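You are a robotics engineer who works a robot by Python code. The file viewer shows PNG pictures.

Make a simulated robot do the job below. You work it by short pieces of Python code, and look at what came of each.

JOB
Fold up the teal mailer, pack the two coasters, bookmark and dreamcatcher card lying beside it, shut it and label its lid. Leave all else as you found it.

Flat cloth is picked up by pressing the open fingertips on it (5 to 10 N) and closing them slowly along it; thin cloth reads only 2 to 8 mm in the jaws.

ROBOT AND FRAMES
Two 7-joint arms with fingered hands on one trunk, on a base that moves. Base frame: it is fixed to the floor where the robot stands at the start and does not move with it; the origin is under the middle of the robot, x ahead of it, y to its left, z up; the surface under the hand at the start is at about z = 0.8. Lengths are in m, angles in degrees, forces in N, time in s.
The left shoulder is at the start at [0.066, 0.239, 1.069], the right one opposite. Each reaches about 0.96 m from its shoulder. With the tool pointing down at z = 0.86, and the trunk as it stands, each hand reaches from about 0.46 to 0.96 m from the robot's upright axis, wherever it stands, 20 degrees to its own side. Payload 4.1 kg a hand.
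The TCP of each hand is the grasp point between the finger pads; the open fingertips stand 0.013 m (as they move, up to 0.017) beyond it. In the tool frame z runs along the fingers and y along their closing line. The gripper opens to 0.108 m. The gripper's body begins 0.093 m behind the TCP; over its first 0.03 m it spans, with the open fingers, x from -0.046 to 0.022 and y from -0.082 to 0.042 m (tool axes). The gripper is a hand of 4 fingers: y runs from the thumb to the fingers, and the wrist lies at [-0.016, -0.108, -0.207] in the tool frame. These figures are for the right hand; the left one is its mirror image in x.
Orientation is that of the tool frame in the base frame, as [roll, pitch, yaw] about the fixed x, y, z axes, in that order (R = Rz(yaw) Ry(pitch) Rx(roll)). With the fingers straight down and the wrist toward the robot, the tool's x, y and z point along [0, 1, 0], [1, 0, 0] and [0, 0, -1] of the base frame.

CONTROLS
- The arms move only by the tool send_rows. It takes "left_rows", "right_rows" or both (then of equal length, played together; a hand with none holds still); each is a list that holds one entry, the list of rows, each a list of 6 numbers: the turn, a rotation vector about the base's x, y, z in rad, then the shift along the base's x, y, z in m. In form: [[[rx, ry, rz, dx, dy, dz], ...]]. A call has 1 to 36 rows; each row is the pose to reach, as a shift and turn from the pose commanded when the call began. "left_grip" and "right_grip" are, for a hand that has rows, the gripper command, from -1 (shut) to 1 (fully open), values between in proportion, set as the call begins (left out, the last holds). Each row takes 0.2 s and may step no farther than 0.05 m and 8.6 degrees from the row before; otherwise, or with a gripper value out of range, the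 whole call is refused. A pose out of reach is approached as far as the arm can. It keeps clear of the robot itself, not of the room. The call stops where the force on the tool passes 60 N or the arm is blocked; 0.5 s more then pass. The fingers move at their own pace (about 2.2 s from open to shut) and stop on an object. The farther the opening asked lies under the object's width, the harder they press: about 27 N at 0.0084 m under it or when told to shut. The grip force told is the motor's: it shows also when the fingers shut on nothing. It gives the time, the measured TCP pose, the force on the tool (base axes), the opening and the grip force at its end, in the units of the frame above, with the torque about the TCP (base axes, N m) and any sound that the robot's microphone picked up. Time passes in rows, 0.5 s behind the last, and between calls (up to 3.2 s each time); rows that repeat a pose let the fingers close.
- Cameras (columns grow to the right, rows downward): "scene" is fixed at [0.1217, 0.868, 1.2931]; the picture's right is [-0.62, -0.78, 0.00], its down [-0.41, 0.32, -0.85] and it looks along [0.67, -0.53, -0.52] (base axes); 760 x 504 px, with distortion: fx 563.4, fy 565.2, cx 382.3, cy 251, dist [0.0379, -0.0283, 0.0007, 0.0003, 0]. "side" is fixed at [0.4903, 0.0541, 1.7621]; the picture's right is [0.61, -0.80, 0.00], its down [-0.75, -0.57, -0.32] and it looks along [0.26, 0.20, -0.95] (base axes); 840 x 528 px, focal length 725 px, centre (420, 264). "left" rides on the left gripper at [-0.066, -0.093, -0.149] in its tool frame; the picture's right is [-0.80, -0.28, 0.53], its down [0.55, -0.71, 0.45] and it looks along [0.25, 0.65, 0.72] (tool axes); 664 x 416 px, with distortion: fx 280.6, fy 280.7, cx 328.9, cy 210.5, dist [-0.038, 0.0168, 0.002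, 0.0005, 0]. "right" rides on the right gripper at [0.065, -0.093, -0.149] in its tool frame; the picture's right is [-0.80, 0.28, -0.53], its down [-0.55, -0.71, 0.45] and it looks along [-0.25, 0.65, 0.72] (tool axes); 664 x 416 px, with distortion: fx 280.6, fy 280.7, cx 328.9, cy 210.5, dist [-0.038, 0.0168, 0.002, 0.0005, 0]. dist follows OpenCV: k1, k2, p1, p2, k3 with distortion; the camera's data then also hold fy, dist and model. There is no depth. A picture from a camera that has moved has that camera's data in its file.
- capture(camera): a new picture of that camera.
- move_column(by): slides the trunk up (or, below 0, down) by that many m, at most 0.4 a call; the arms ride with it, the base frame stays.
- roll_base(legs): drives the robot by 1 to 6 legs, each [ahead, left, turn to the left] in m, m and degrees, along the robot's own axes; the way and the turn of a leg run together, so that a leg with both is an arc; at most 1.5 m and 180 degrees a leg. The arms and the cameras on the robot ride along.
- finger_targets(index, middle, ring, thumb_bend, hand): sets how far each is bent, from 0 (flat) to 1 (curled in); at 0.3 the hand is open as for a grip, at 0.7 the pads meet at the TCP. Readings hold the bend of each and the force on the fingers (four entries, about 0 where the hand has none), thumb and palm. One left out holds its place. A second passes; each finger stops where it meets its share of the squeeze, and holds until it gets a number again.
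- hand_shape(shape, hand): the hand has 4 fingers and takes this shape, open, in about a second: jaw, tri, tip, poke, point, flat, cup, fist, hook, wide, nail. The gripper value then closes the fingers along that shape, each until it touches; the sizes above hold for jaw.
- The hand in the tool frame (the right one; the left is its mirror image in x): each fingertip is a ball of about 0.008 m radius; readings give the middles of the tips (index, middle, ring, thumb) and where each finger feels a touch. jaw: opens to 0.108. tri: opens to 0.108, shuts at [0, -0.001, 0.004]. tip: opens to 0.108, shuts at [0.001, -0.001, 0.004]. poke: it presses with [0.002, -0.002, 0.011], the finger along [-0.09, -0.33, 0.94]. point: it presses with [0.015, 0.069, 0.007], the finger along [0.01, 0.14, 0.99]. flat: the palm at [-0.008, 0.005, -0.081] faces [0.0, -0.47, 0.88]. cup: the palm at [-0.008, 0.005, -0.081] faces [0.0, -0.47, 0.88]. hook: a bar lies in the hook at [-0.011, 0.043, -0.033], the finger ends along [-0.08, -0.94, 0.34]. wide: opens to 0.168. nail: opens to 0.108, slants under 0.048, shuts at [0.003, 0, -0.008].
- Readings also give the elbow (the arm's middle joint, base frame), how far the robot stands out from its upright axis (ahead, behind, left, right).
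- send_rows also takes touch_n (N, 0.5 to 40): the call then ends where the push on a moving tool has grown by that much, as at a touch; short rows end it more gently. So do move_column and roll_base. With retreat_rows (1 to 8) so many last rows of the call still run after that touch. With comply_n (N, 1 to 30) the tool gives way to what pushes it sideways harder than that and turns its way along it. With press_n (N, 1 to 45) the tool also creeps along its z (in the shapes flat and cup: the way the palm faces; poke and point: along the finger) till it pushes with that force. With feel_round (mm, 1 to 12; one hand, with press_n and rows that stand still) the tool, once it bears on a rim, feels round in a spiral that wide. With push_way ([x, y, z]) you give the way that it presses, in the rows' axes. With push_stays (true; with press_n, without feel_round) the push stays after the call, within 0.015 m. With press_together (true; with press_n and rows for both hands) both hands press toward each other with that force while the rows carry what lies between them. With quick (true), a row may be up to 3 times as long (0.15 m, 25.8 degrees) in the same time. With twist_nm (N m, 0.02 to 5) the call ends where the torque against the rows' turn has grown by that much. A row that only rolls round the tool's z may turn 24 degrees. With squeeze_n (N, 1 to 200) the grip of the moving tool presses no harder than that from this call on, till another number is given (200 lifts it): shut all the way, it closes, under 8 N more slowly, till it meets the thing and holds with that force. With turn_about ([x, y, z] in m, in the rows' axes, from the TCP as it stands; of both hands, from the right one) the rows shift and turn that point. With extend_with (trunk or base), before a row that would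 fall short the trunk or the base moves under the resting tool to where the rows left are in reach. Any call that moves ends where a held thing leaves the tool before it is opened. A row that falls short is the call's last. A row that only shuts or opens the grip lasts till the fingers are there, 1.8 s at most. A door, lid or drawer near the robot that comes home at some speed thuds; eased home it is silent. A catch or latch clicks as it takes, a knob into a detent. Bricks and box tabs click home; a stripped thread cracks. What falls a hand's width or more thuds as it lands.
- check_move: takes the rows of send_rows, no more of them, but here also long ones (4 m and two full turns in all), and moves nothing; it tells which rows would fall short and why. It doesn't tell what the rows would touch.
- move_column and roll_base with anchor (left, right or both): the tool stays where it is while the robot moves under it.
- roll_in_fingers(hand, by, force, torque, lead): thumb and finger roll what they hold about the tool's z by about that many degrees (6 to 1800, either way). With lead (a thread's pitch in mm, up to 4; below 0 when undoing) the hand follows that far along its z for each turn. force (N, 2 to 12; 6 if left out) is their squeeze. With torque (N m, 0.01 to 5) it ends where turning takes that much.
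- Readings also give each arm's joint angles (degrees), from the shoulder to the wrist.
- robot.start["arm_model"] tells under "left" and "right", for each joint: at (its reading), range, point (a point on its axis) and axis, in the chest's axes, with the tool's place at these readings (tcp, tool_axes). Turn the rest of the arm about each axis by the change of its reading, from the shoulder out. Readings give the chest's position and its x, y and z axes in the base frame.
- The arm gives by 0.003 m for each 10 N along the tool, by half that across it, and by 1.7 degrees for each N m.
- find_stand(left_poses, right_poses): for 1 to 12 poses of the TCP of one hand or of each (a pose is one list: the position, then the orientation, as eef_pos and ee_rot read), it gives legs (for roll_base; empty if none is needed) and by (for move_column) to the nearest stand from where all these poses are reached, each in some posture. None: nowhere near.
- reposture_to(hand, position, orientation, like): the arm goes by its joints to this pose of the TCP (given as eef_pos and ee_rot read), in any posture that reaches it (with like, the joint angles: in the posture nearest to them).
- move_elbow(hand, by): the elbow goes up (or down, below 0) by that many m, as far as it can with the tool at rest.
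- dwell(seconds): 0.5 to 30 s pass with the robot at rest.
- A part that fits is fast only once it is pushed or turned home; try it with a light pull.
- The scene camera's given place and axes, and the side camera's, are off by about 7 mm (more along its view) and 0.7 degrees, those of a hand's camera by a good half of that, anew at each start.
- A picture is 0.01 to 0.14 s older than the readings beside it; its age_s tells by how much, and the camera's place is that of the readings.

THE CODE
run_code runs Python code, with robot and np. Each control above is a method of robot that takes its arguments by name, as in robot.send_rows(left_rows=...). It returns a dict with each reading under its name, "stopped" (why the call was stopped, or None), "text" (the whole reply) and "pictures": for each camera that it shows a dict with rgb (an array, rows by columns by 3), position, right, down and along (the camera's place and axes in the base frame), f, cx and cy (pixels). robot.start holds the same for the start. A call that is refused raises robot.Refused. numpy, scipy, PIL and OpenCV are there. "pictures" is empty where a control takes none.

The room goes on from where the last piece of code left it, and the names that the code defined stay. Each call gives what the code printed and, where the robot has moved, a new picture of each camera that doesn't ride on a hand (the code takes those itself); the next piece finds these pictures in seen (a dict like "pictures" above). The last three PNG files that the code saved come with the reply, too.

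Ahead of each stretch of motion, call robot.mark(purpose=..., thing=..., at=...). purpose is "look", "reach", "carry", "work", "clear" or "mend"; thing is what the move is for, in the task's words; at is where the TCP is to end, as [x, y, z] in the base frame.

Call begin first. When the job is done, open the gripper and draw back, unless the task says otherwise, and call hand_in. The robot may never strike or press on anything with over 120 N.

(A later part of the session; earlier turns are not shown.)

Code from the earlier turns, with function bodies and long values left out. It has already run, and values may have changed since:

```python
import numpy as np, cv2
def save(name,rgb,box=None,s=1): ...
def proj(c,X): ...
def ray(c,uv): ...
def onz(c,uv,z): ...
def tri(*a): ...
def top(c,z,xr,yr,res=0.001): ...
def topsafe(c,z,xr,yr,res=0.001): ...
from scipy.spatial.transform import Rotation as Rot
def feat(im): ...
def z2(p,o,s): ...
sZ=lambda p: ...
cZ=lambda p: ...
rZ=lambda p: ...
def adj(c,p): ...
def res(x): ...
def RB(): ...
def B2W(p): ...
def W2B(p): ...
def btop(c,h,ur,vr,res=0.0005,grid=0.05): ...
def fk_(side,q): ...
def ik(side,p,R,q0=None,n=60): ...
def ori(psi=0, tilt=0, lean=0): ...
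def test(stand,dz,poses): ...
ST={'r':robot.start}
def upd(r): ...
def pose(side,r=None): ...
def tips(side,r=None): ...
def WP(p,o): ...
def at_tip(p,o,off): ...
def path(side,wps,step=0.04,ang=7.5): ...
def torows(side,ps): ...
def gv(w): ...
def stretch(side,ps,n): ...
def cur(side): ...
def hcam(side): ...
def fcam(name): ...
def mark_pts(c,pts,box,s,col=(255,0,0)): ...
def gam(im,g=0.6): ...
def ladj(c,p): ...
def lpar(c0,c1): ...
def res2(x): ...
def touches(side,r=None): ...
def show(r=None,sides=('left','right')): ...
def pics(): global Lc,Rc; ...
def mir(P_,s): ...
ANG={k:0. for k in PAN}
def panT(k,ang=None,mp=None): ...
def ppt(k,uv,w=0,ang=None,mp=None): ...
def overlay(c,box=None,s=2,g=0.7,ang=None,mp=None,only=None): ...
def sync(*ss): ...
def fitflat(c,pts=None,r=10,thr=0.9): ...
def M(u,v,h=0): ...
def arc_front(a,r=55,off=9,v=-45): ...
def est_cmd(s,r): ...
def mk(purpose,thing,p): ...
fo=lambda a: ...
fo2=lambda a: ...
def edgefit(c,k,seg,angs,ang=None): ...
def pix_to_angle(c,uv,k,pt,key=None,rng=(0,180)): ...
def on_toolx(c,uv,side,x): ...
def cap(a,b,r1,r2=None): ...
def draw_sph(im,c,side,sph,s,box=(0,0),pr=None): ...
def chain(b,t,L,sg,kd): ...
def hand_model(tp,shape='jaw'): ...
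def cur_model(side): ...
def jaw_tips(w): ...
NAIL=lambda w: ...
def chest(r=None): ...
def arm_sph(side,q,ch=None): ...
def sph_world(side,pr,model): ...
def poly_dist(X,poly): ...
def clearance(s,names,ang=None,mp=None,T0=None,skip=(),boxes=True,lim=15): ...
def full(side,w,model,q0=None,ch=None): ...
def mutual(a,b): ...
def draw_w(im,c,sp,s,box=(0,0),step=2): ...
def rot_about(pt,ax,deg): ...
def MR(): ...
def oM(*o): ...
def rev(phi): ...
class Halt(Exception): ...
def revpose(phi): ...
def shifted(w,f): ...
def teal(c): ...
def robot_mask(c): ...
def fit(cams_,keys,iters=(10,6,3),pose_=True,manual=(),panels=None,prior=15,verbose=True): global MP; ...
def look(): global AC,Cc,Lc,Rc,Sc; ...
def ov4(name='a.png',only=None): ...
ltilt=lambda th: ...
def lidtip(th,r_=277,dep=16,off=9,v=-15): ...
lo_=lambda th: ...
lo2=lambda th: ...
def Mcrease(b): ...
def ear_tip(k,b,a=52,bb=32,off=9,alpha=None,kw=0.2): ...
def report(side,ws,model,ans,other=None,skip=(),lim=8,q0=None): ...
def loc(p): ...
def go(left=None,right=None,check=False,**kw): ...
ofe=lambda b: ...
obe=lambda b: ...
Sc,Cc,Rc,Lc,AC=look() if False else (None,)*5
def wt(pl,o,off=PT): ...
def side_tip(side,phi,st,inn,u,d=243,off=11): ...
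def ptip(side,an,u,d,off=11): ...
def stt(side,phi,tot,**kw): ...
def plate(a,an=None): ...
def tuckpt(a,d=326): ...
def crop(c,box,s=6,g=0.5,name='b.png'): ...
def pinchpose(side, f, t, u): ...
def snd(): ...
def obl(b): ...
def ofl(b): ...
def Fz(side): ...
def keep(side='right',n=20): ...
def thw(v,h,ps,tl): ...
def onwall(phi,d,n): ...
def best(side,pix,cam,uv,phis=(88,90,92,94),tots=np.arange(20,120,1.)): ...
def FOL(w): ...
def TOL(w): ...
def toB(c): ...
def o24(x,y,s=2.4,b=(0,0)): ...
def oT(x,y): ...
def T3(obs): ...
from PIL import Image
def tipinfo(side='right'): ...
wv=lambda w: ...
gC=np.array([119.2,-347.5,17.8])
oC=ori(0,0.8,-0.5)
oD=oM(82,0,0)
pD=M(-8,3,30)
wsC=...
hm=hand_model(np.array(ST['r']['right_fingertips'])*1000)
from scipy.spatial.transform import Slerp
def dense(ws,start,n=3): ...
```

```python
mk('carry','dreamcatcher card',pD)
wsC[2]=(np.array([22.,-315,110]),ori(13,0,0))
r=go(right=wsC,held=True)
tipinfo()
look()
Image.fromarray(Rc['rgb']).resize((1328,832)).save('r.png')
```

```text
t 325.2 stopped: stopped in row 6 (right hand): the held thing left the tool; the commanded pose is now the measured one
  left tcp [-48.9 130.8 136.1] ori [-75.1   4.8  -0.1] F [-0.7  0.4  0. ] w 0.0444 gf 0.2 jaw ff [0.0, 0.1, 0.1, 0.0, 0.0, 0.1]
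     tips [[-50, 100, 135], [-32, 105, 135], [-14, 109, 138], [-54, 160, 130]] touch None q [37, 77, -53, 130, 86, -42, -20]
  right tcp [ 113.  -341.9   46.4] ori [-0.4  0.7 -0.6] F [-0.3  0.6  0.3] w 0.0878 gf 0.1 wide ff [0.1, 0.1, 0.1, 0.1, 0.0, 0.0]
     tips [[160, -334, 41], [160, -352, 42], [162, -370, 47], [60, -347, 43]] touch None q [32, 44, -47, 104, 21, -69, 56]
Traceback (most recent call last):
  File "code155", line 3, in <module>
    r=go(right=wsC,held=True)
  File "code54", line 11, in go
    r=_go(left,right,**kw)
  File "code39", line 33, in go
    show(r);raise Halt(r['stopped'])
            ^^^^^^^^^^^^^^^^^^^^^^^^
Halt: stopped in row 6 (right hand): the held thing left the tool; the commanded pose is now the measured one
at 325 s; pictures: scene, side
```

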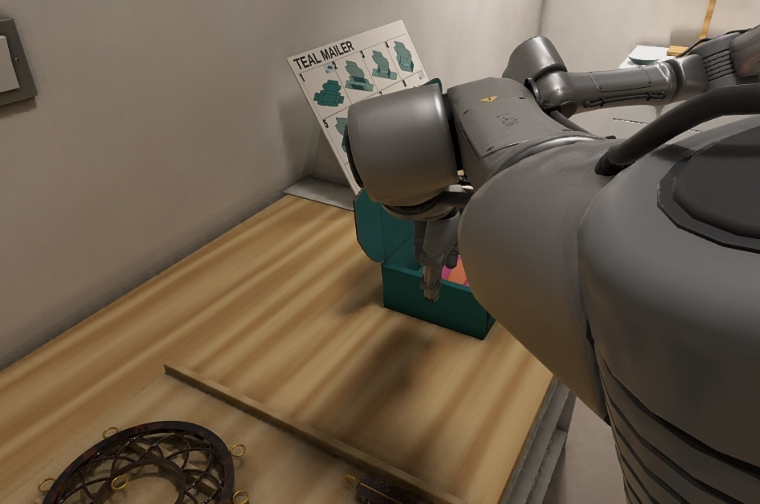

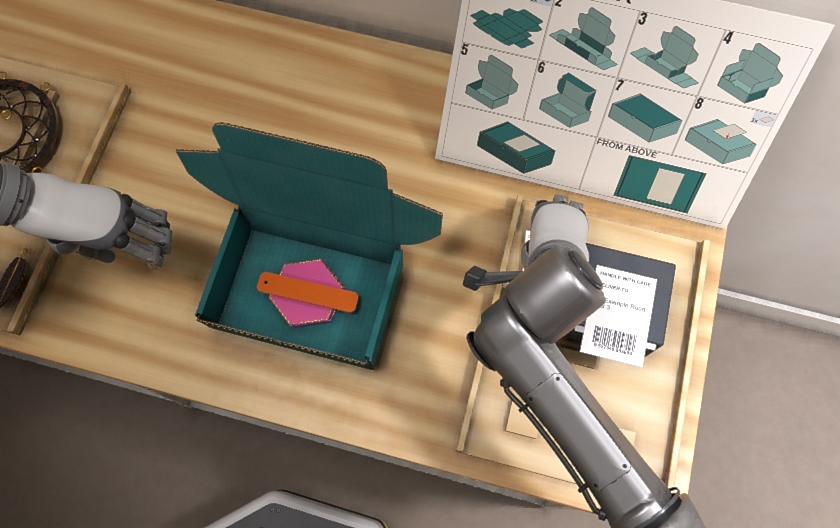

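```python
look();tipinfo();print(ST['r']['text'][-600:])
Image.fromarray(Rc['rgb']).resize((1328,832)).save('r.png')
Image.fromarray(btop(Rc,0.017,(0.02,0.22),(-0.42,-0.29),0.00025,0.01)).save('t.png')
```

```text
tips tool [[8.1, 47.3, 5.9], [-9.3, 46.9, 4.7], [-27.3, 49.5, 0.2], [-5.9, -52.8, 3.0]] touch [] bend [0.4, 0.41, 0.39, 0.35] ff [0.1, 0.1, 0.1, 0.1, 0.0, 0.0]
69, 0.0047], [-0.0273, 0.0495, 0.0002], [-0.0059, -0.0528, 0.003]]
right_joint angles: [31.5, 43.5, -47.2, 103.6, 21.2, -68.8, 56.3]
right_elbow: [0.5607, -0.2195, 1.0324]
right joints allow a turn about the tool's z of: [170.0, -210.0]
trunk travel left (down, up): [-0.771, 0.169]
robot x, y, heading: [0.1227, 0.1146, 20.7]
stands out: [0.743, 0.289, 0.659, 0.548]
chest position: [0.1284, 0.1148, 1.2642]
chest axes: [[0.9333, 0.359, -0.004], [-0.359, 0.9333, -0.0004], [0.0036, 0.0018, 1.0]]
stopped in row 6 (right hand): the held thing left the tool; the commanded pose is now the measured one
at 328 s; pictures: r.png, t.png
```

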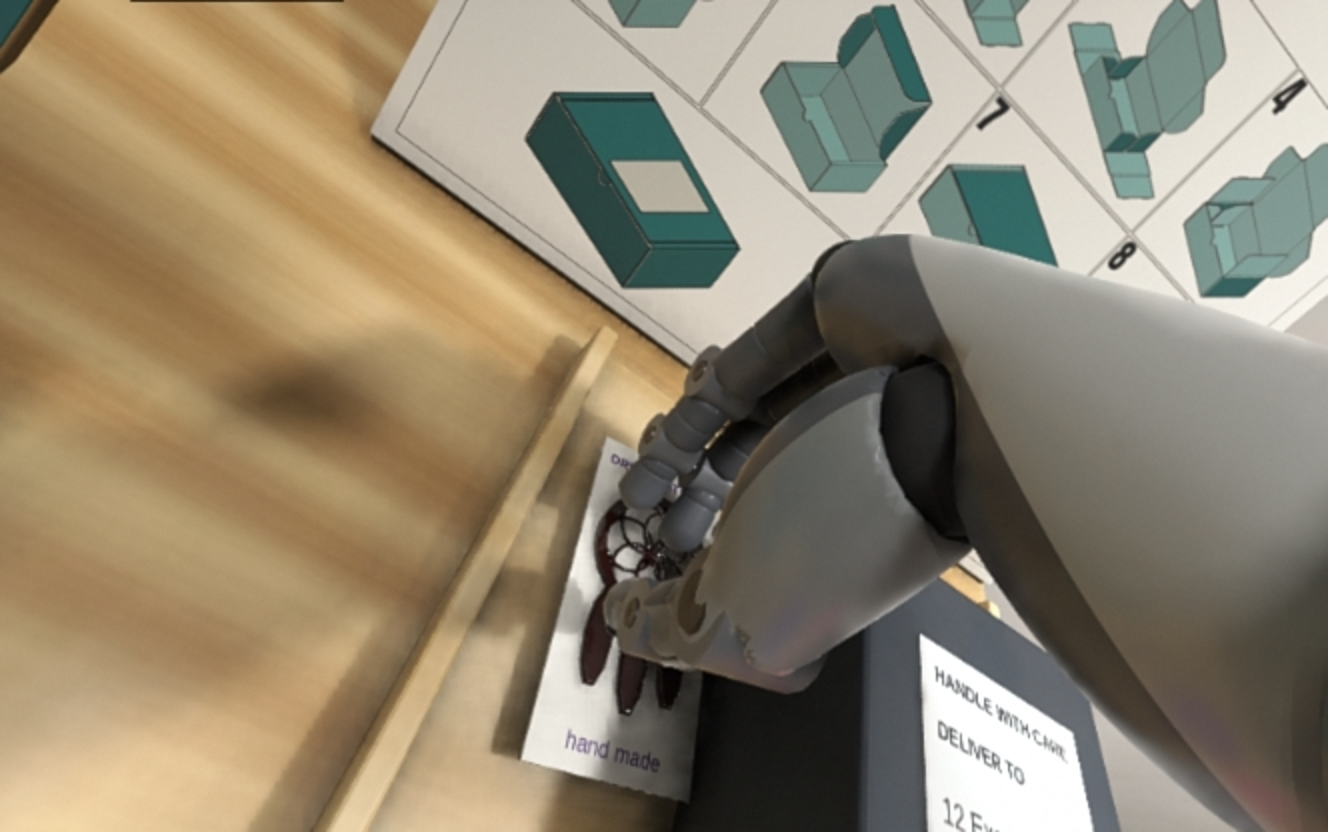

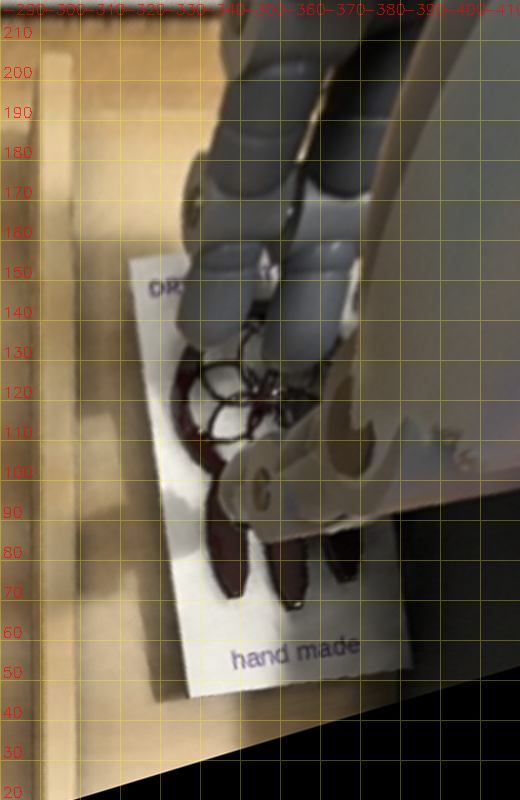

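```python
sync()
gC=np.array([109.5,-347.0,16.0]);oC=ori(7.6,1.6,0)
mk('mend','dreamcatcher card',gC)
r=go(right=[(gC+[1,1,28],oC,2),(gC+[1,1,28],oC),(gC+[1,1,28],oC)],rg=wv(126),squeeze_n=3)
r=go(right=[(gC+[0,0,6],oC,8),(gC,oC,3)])
tipinfo()
look()
Image.fromarray(Rc['rgb']).resize((1328,832)).save('r.png')
```

```text
t 329.1 stopped: None
  right tcp [ 111.2 -348.    43.4] ori [ 7.5  1.9 -0.2] F [-0.1 -0.   0.2] w 0.0973 gf 0.0 wide ff [0.0, 0.0, 0.1, 0.0, 0.1, 0.0]
     tips [[165, -332, 41], [167, -350, 40], [170, -368, 44], [58, -362, 39]] touch None q [31, 46, -48, 104, 25, -62, 50]
t 330.6 stopped: None
  right tcp [ 108.7 -345.6   15.7] ori [7.8 1.2 0.2] F [ 0.2 -0.6 -0.1] w 0.1249 gf 0.1 wide ff [0.0, 0.0, 0.1, 0.1, 0.1, 0.0]
     tips [[176, -327, 19], [180, -345, 18], [182, -363, 22], [40, -362, 18]] touch None q [29, 45, -48, 101, 24, -58, 49]
tips tool [[9.0, 69.6, -1.6], [-9.3, 71.0, -0.5], [-27.6, 69.9, -4.5], [-7.4, -70.0, -3.4]] touch [] bend [0.26, 0.26, 0.25, 0.05] ff [0.0, 0.0, 0.1, 0.1, 0.1, 0.0]
at 331 s; pictures: scene, side, r.png
```

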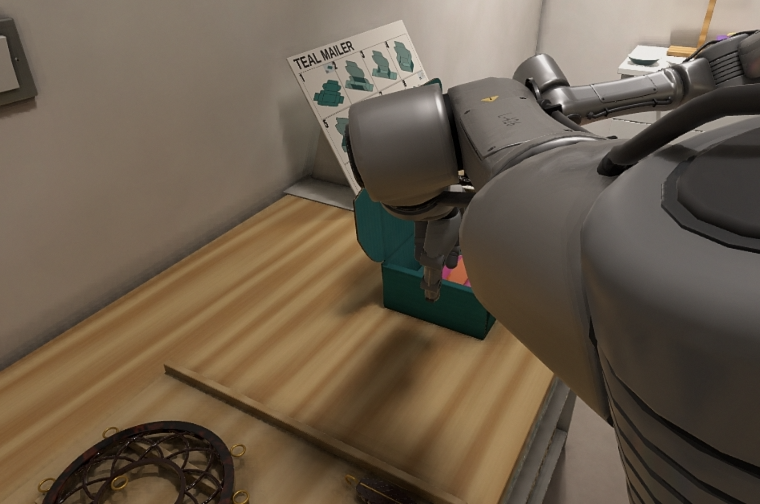

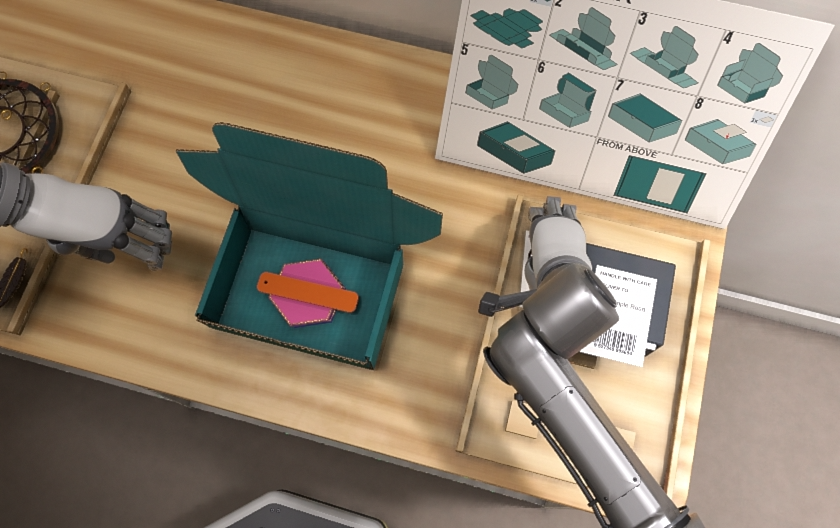

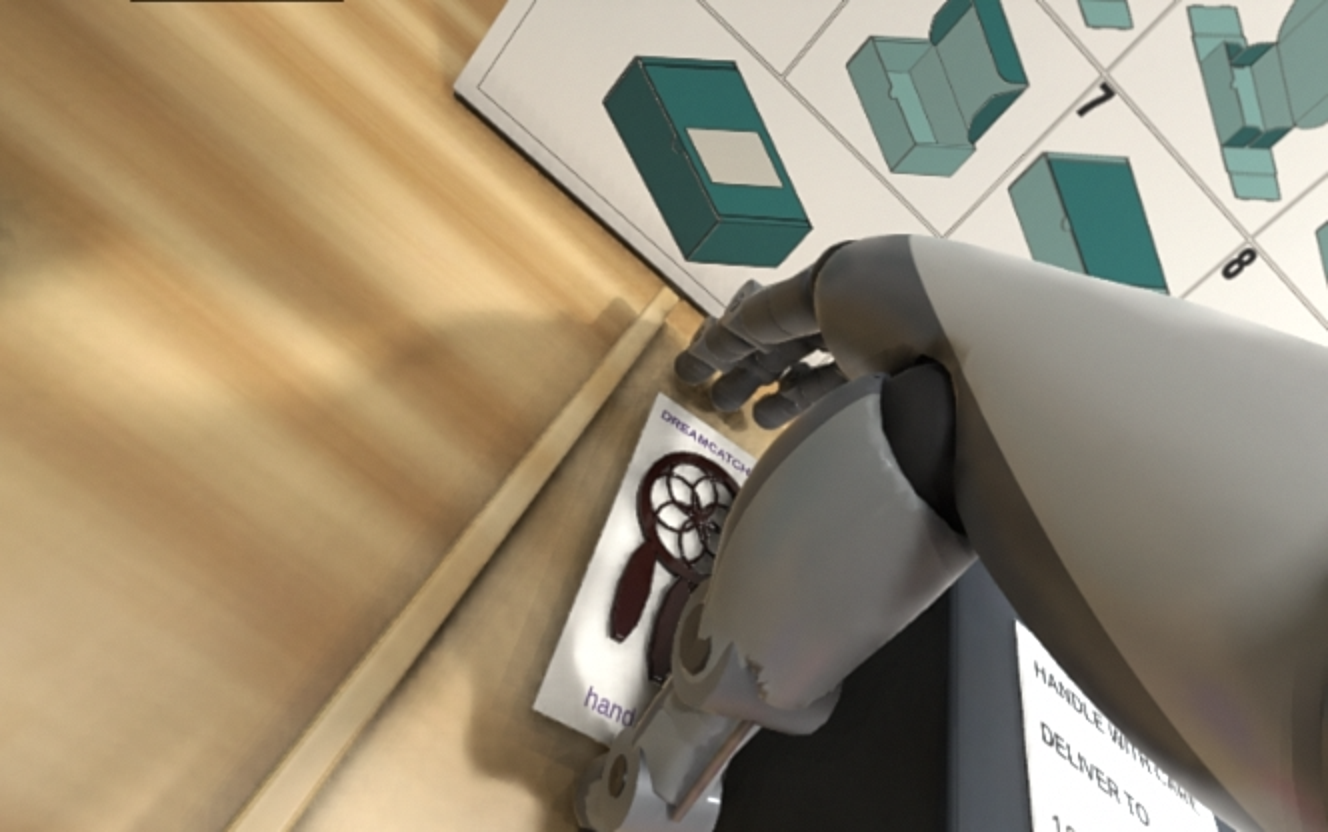

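```python
Image.fromarray(btop(Rc,0.0172,(0.02,0.22),(-0.42,-0.29),0.00025,0.01)).save('t.png')
```

```text
at 331 s; pictures: t.png
```

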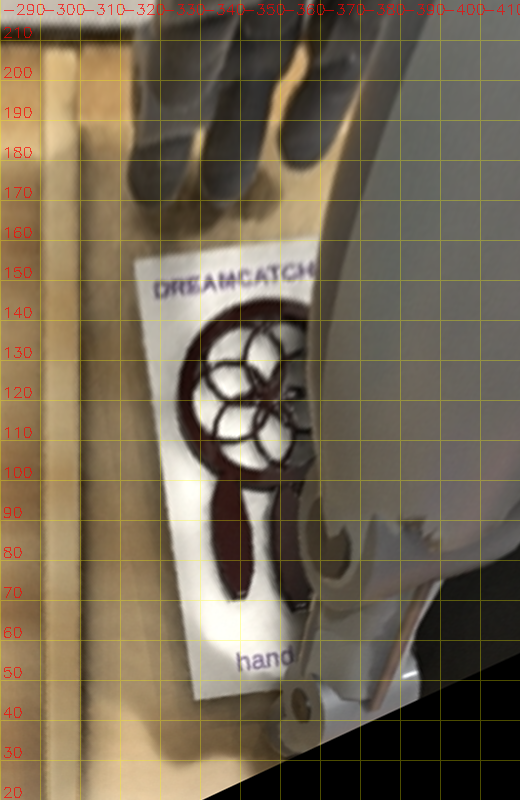

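```python
gC=np.array([96.0,-349.8,15.3]);oC=ori(7.6,-1.8,0.8)
r=go(right=[(gC,oC,4)],squeeze_n=5)
upd(robot.finger_targets(thumb_bend=0.55,hand='right'));show();tipinfo()
```

```text
t 331.9 stopped: None
  right tcp [  94.7 -348.1   16.1] ori [ 8.  -1.7  1. ] F [-0.6  0.  -0.1] w 0.1252 gf 0.0 wide ff [0.1, 0.9, 0.1, 0.0, 0.0, 0.0]
     tips [[162, -330, 16], [166, -347, 14], [168, -366, 18], [26, -365, 21]] touch [None, [171.0, -351.9, 6.9], None, None] q [30, 46, -48, 103, 28, -61, 48]
t 333.2 stopped: None
  left tcp [-49.3 131.3 135.2] ori [-75.1   4.8  -0.1] F [-0.1 -0.2  0.2] w 0.0444 gf 0.1 jaw ff [0.0, 0.1, 0.1, 0.0, 0.0, 0.1]
     tips [[-50, 101, 134], [-32, 106, 134], [-14, 110, 138], [-55, 160, 130]] touch None q [37, 77, -53, 130, 86, -42, -20]
  right tcp [  94.6 -348.1   16.1] ori [ 8.1 -1.7  1. ] F [0.4 0.3 0.6] w 0.1114 gf 1.2 fingers ff [0.3, 0.6, 0.0, 0.1, 0.8, 0.1]
     tips [[164, -329, 15], [166, -348, 15], [168, -366, 18], [41, -363, 15]] touch [None, [168.2, -351.4, 8.2], None, [45.2, -361.2, 12.3]] q [30, 46, -48, 103, 28, -61, 48]
tips tool [[8.8, 71.3, -0.6], [-9.5, 70.7, -1.0], [-27.6, 69.9, -4.5], [-7.1, -55.3, 3.1]] touch [None, [-13.7, 72.6, 5.5], None, [-6.1, -50.6, 5.2]] bend [0.26, 0.26, 0.25, 0.25] ff [0.3, 0.6, 0.0, 0.1, 0.8, 0.1]
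at 333 s; pictures: scene, side
```

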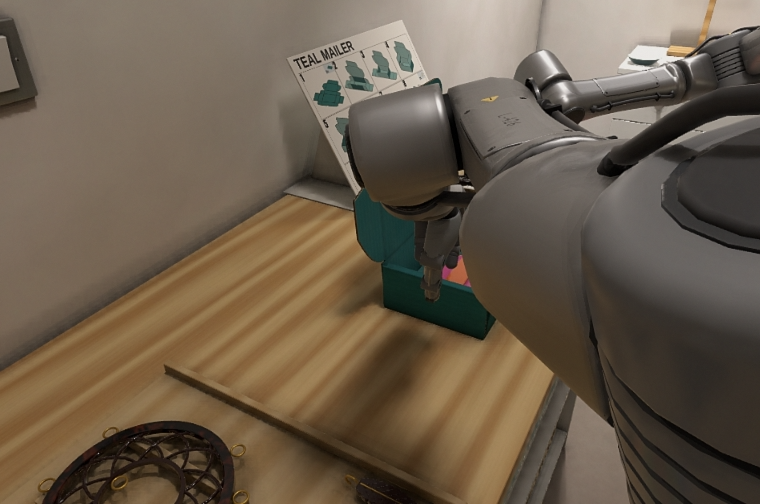

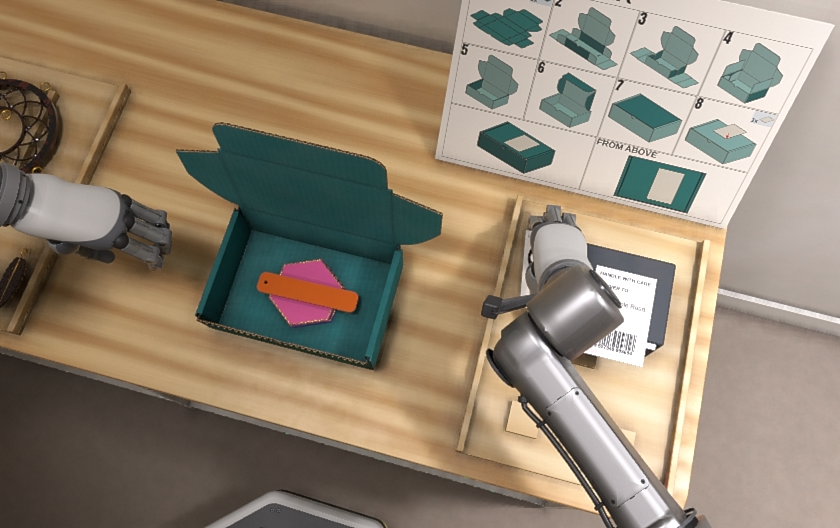

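```python
upd(robot.dwell(seconds=0.5));show();tipinfo()
look()
Image.fromarray(Rc['rgb']).resize((1328,832)).save('r.png')
Image.fromarray(btop(Rc,0.0172,(0.02,0.22),(-0.42,-0.29),0.00025,0.01)).save('t.png')
```

```text
t 333.7 stopped: None
  left tcp [-49.3 131.4 135.1] ori [-75.1   4.8  -0.1] F [ 0.3 -0.1 -0.2] w 0.0444 gf 0.0 jaw ff [0.1, 0.0, 0.0, 0.0, 0.1, 0.0]
     tips [[-50, 101, 134], [-32, 106, 134], [-14, 110, 137], [-55, 160, 129]] touch None q [37, 77, -53, 130, 86, -42, -20]
  right tcp [  94.7 -348.1   16.1] ori [ 8.  -1.7  1. ] F [0.6 0.4 1.1] w 0.1117 gf 0.9 fingers ff [0.2, 1.1, 0.0, 0.1, 0.3, 0.1]
     tips [[164, -330, 15], [166, -348, 15], [168, -366, 18], [41, -362, 15]] touch [[155.5, -330.3, 17.5], [168.3, -351.5, 7.5], None, [48.4, -360.4, 16.7]] q [30, 46, -48, 103, 28, -61, 48]
tips tool [[8.8, 71.3, -0.6], [-9.5, 70.7, -1.0], [-27.6, 69.9, -4.5], [-5.9, -55.0, 2.6]] touch [[9.2, 62.7, -3.1], [-13.7, 72.7, 6.2], None, [-5.7, -47.5, 0.7]] bend [0.26, 0.26, 0.25, 0.31] ff [0.2, 1.1, 0.0, 0.1, 0.3, 0.1]
at 334 s; pictures: scene, side, r.png, t.png
```

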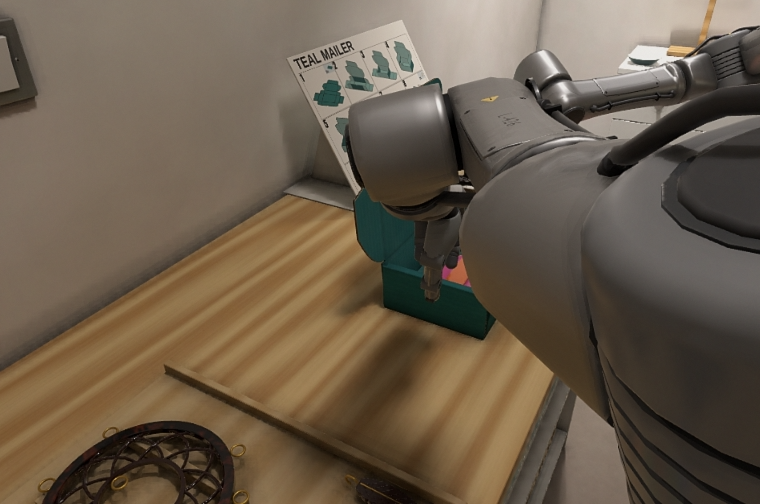

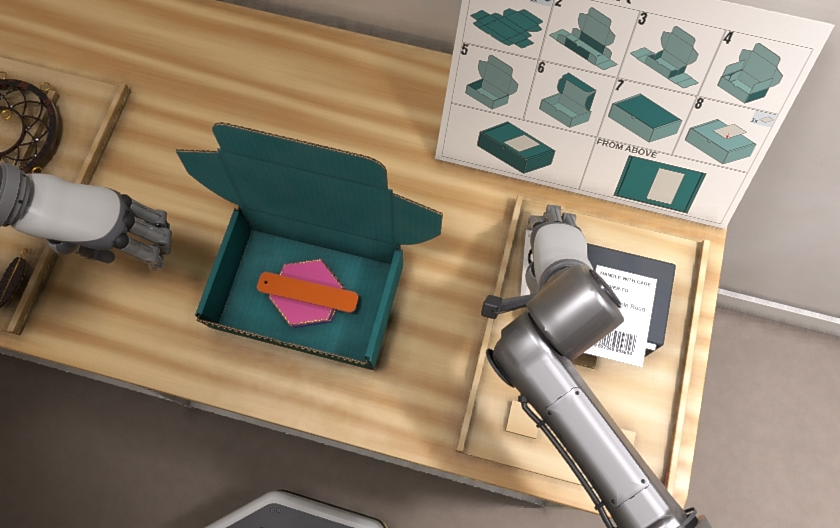

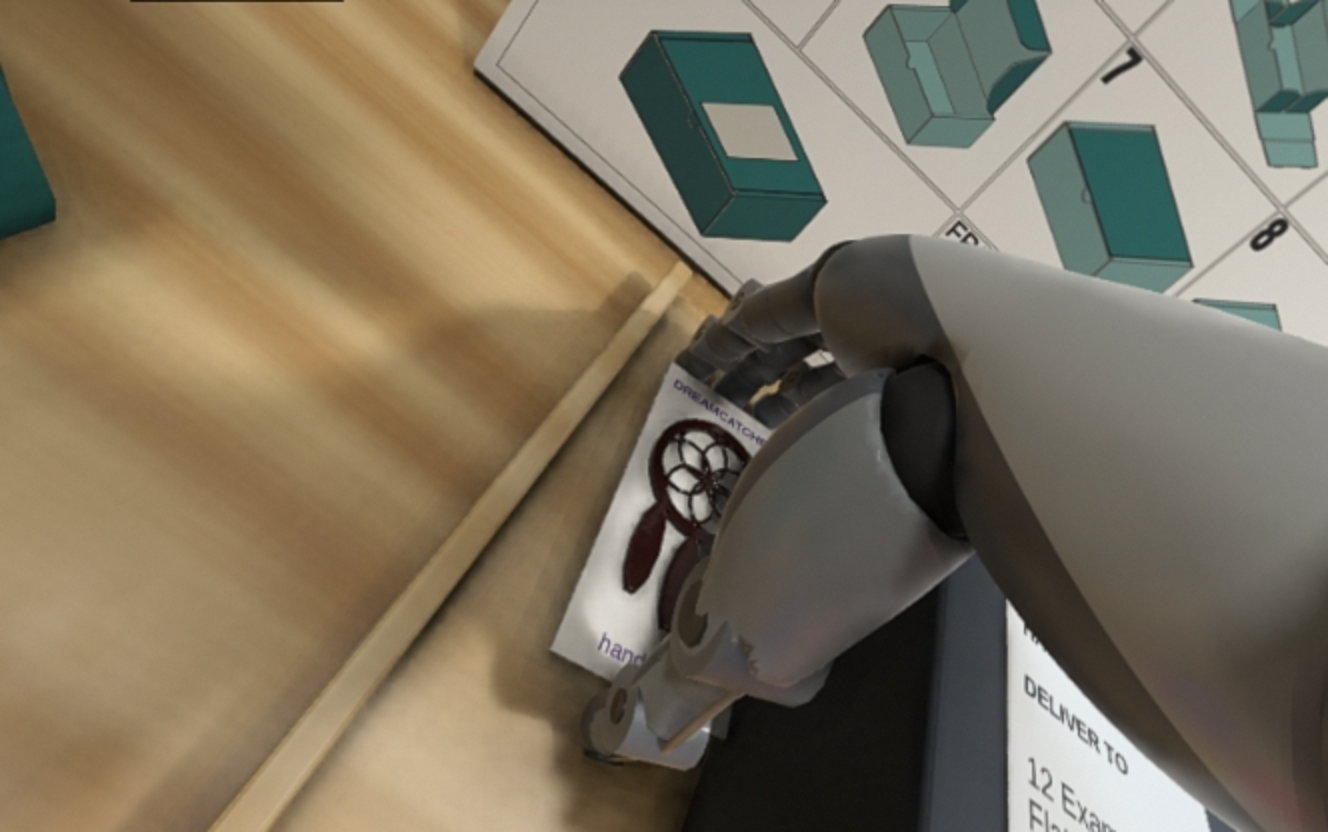

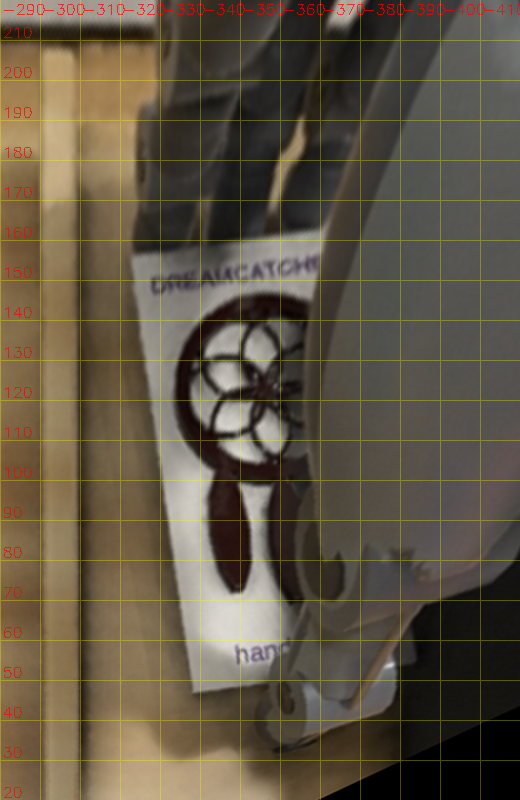

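```python
r=go(right=[(gC+[0,0,1.0],oC)]*5,squeeze_n=6)
tipinfo()
```

```text
(resumed after false held-thing stop)
t 335.5 stopped: None
  right tcp [  97.1 -350.    15.9] ori [ 7.7 -1.5  0.9] F [-0.4  0.6  0.8] w 0.1115 gf 0.4 fingers ff [0.2, 0.9, 0.0, 0.1, 0.6, 0.0]
     tips [[167, -332, 15], [168, -350, 15], [170, -368, 18], [43, -363, 15]] touch [None, [170.5, -354.4, 7.9], None, [49.9, -362.5, 14.2]] q [30, 46, -48, 102, 27, -61, 48]
tips tool [[8.8, 71.3, -0.6], [-9.5, 70.7, -1.0], [-27.6, 69.9, -4.5], [-5.9, -55.0, 2.6]] touch [None, [-14.3, 72.3, 5.9], None, [-6.1, -48.4, 2.9]] bend [0.26, 0.26, 0.25, 0.32] ff [0.2, 0.9, 0.0, 0.1, 0.6, 0.0]
at 336 s; pictures: scene, side
```

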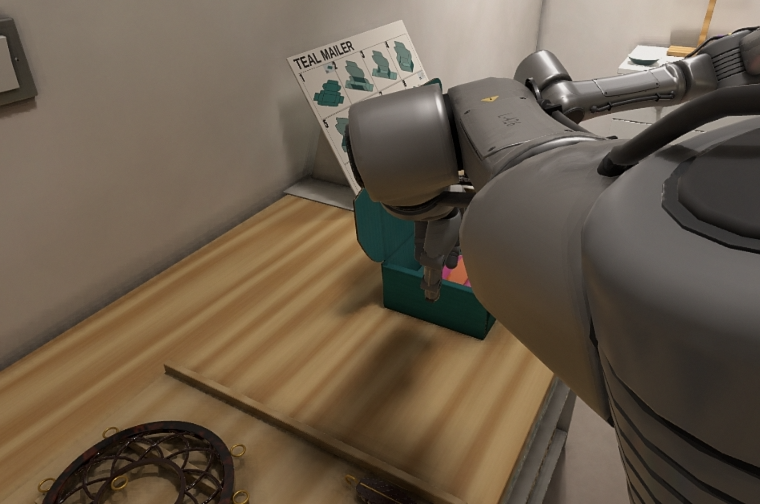

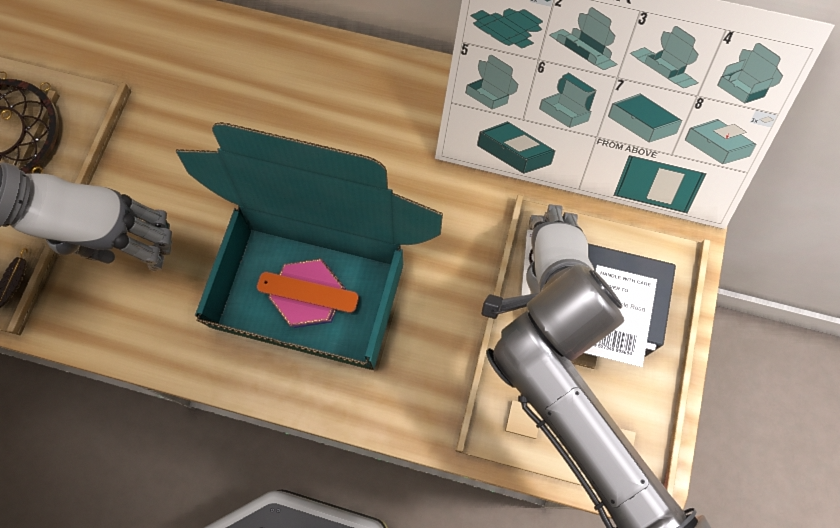

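```python
upd(robot.finger_targets(thumb_bend=0.6,hand='right'));show();tipinfo()
```

```text
t 336.7 stopped: None
  left tcp [-49.3 131.3 135.2] ori [-75.1   4.8  -0.1] F [ 0.2 -0.1  0. ] w 0.0444 gf 0.1 jaw ff [0.0, 0.1, 0.1, 0.0, 0.0, 0.1]
     tips [[-50, 101, 134], [-32, 106, 134], [-14, 110, 138], [-55, 160, 130]] touch None q [37, 76, -53, 130, 86, -42, -20]
  right tcp [  95.7 -349.    17.7] ori [ 7.6 -2.   0.9] F [-0.7 -0.1  1.5] w 0.1094 gf 4.1 fingers ff [1.3, 1.4, 0.4, 0.0, 4.5, 0.1]
     tips [[166, -331, 17], [169, -350, 17], [171, -367, 19], [44, -362, 15]] touch [[159.2, -331.5, 18.9], [160.7, -349.9, 17.3], [163.3, -368.6, 19.0], [50.2, -361.3, 16.2]] q [30, 46, -48, 102, 28, -61, 48]
tips tool [[9.1, 71.7, -1.7], [-10.6, 72.8, -2.2], [-27.7, 71.9, -4.5], [-6.5, -52.7, 4.3]] touch [[9.0, 65.2, -3.3], [-9.5, 64.3, -2.0], [-28.3, 64.3, -4.0], [-6.2, -46.6, 3.0]] bend [0.25, 0.25, 0.25, 0.21] ff [1.3, 1.4, 0.4, 0.0, 4.5, 0.1]
at 337 s; pictures: scene, side
```

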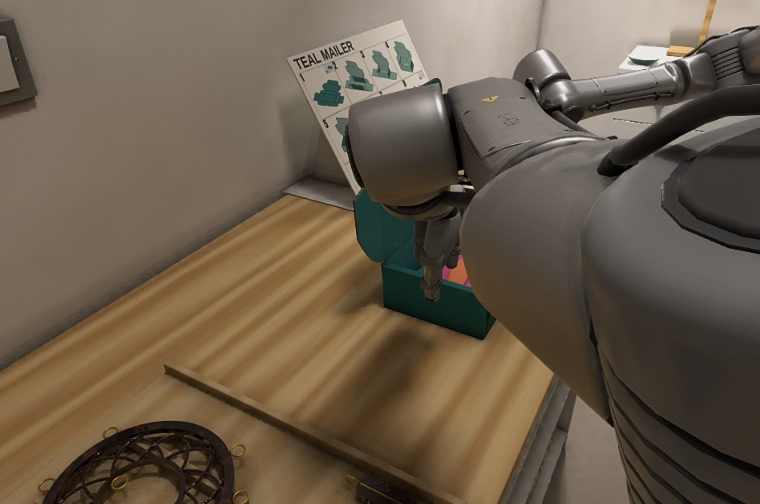

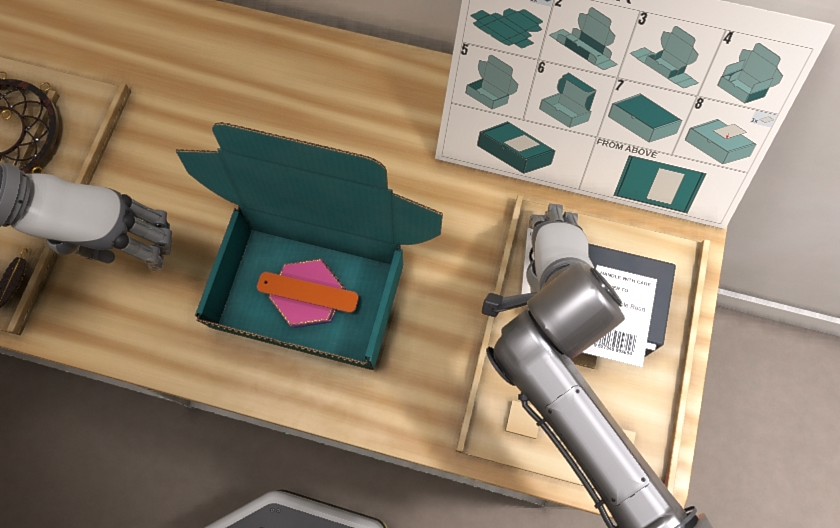

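```python
mk('carry','dreamcatcher card',pD)
r=go(right=[(gC+[0,4,8],oC,2.5)],held=True)
tipinfo()
look();Ra=Rc
Image.fromarray(Rc['rgb']).resize((1328,832)).save('r.png')
```

```text
t 337.8 stopped: None
  right tcp [  97.2 -345.1   23.1] ori [ 7.6 -1.7  0.9] F [-0.1  0.4 -0.8] w 0.1093 gf 3.4 fingers ff [1.4, 1.6, 0.7, 0.0, 3.5, 0.0]
     tips [[167, -327, 23], [171, -346, 23], [172, -363, 25], [47, -358, 21]] touch [[160.8, -327.9, 24.7], [163.5, -345.9, 23.5], [165.0, -364.0, 24.6], [53.1, -356.5, 22.3]] q [30, 46, -48, 103, 28, -62, 49]
tips tool [[9.1, 71.7, -1.7], [-10.6, 72.8, -2.2], [-27.7, 71.9, -4.5], [-5.8, -51.1, 3.9]] touch [[8.7, 65.2, -3.4], [-9.6, 65.6, -2.5], [-27.7, 64.6, -3.9], [-5.5, -45.2, 2.1]] bend [0.25, 0.25, 0.25, 0.21] ff [1.4, 1.6, 0.7, 0.0, 3.5, 0.0]
at 338 s; pictures: scene, side, r.png
```

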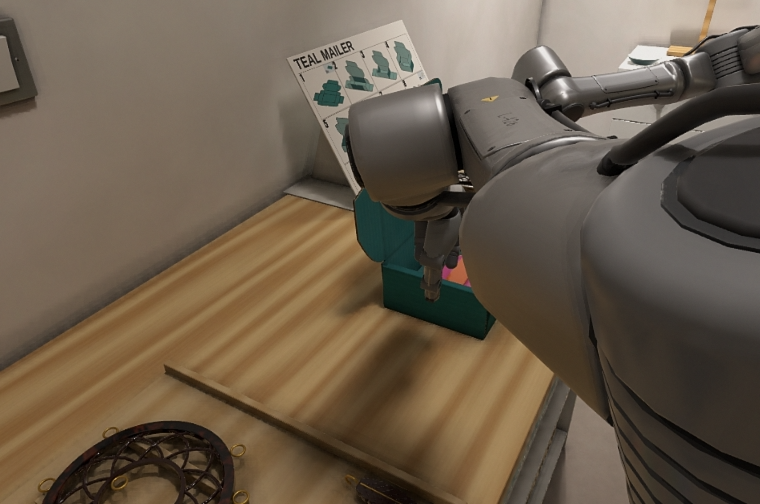

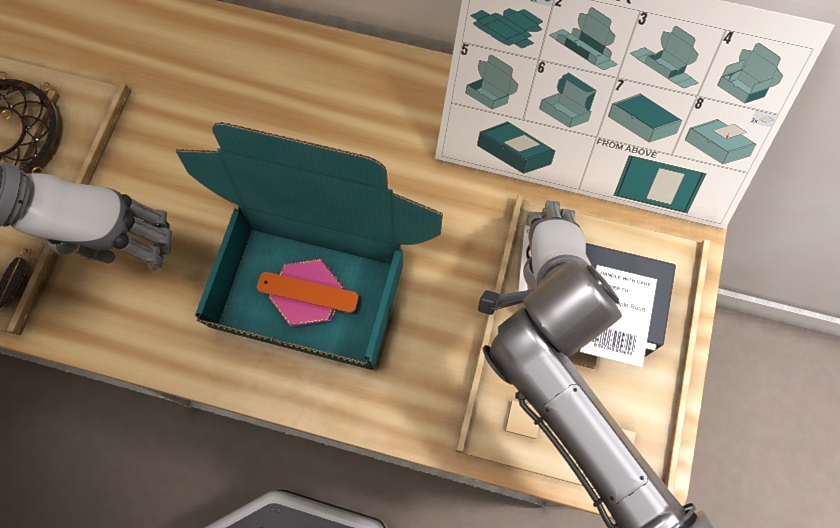

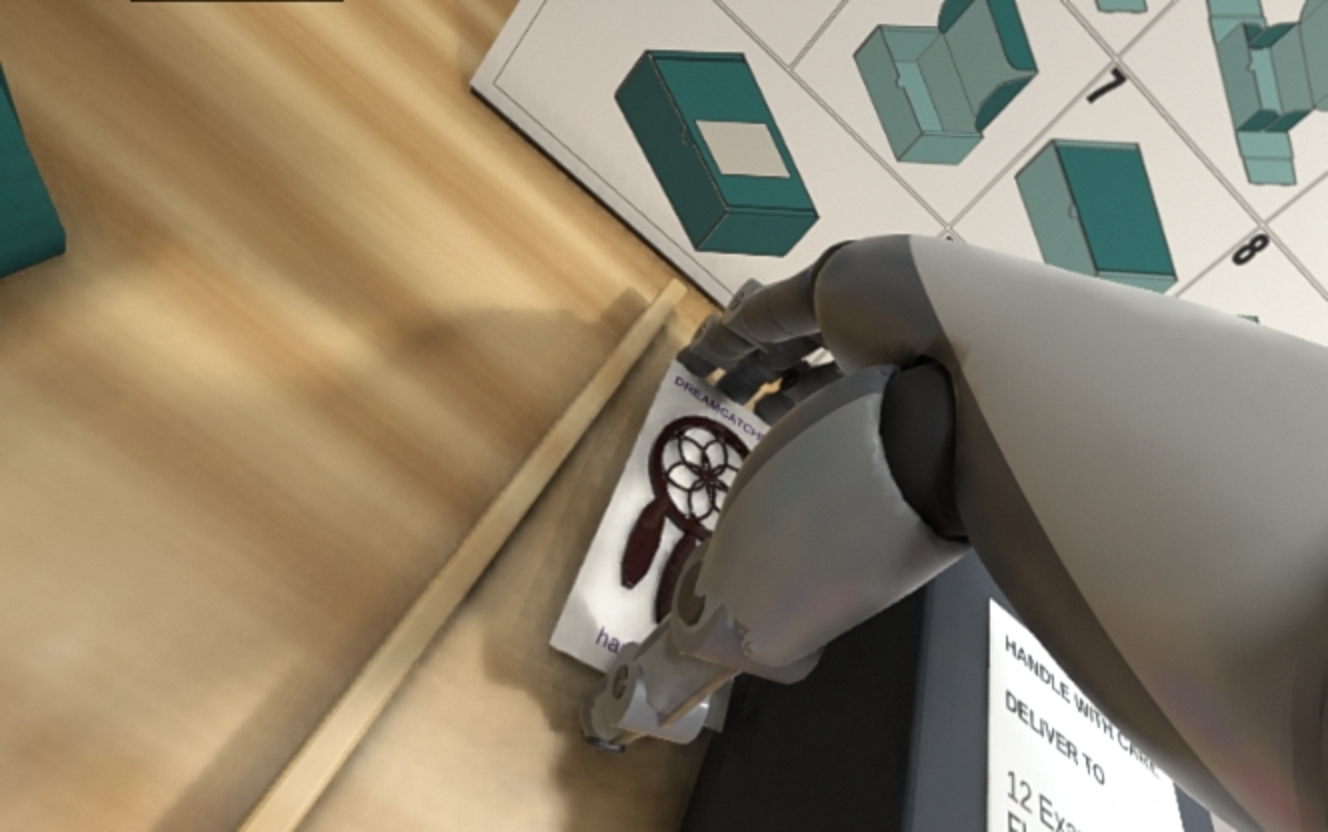

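```python
oD=oM(82,-1.5,0);pD=M(-10,-7,32)
wsC=[(gC+[-4,10,30],oC,10),(np.array([55.,-325,75]),ori(10,-1.5,0),25),(np.array([5.,-305,100]),ori(20,-1.5,0),30)]
r=go(right=wsC,held=True)
tipinfo()
```

```text
t 339.7 stopped: None
  right tcp [   5.9 -304.4  100.2] ori [19.7 -1.4  0. ] F [-0.3 -0.7  0. ] w 0.1093 gf 3.1 fingers ff [1.4, 1.5, 0.6, 0.0, 3.5, 0.0]
     tips [[70, -272, 100], [78, -290, 101], [83, -306, 103], [-40, -327, 98]] touch [[64.0, -274.0, 101.1], [70.8, -292.4, 99.9], [76.1, -308.4, 102.3], [-34.0, -325.3, 99.2]] q [28, 54, -47, 127, 31, -71, 47]
tips tool [[9.1, 71.7, -1.7], [-10.6, 72.8, -2.2], [-27.7, 71.9, -4.5], [-5.8, -51.1, 3.9]] touch [[9.0, 64.9, -2.5], [-10.6, 65.1, -1.3], [-27.4, 64.6, -3.7], [-6.3, -44.6, 2.1]] bend [0.25, 0.25, 0.24, 0.21] ff [1.4, 1.5, 0.6, 0.0, 3.5, 0.0]
at 340 s; pictures: scene, side
```

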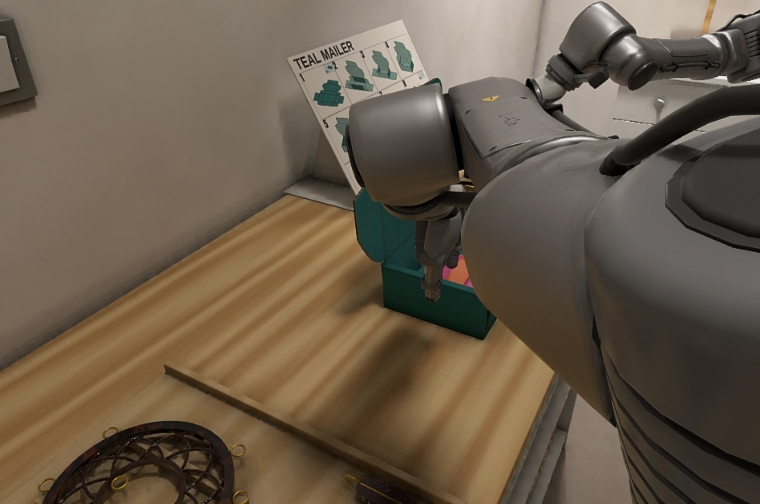

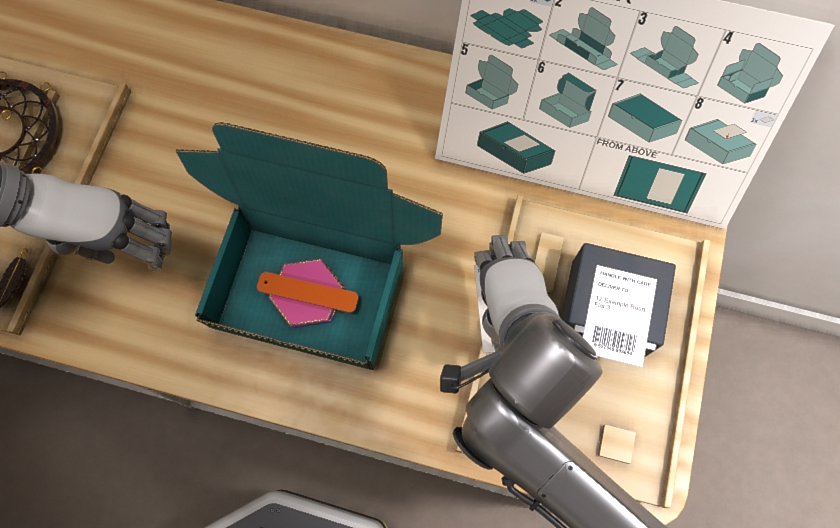

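```python
wsC=[(np.array([-45.,-235,116]),ori(50,-1.5,0),32),(M(-30,-50,114),oM(76,-1.5,0),35),(M(-12,-7,98),oD,28),(M(-10,-7,44),oD,20)]
r=go(right=wsC,held=True)
tipinfo()
look()
Image.fromarray(Rc['rgb']).resize((1328,832)).save('r.png')
```

```text
t 342.8 stopped: None
  right tcp [-19.2 -60.2  42.9] ori [82.2 -1.3  0.3] F [ 0.4 -0.7  0.1] w 0.1093 gf 3.9 fingers ff [1.4, 1.4, 0.6, 0.1, 3.4, 0.0]
     tips [[-18, 12, 43], [1, 11, 43], [18, 7, 46], [-20, -112, 40]] touch [[-19.3, 5.2, 44.5], [-0.4, 2.6, 42.3], [15.5, 0.9, 44.8], [-20.1, -106.1, 42.1]] q [49, 32, -67, 109, 60, -57, -5]
tips tool [[9.1, 71.7, -1.7], [-10.6, 72.8, -2.2], [-27.7, 71.9, -4.5], [-5.8, -51.1, 3.9]] touch [[9.0, 64.7, -3.0], [-10.1, 64.8, -0.9], [-26.1, 65.2, -3.5], [-5.4, -45.6, 1.8]] bend [0.25, 0.25, 0.24, 0.21] ff [1.4, 1.4, 0.6, 0.1, 3.4, 0.0]
at 343 s; pictures: scene, side, r.png
```

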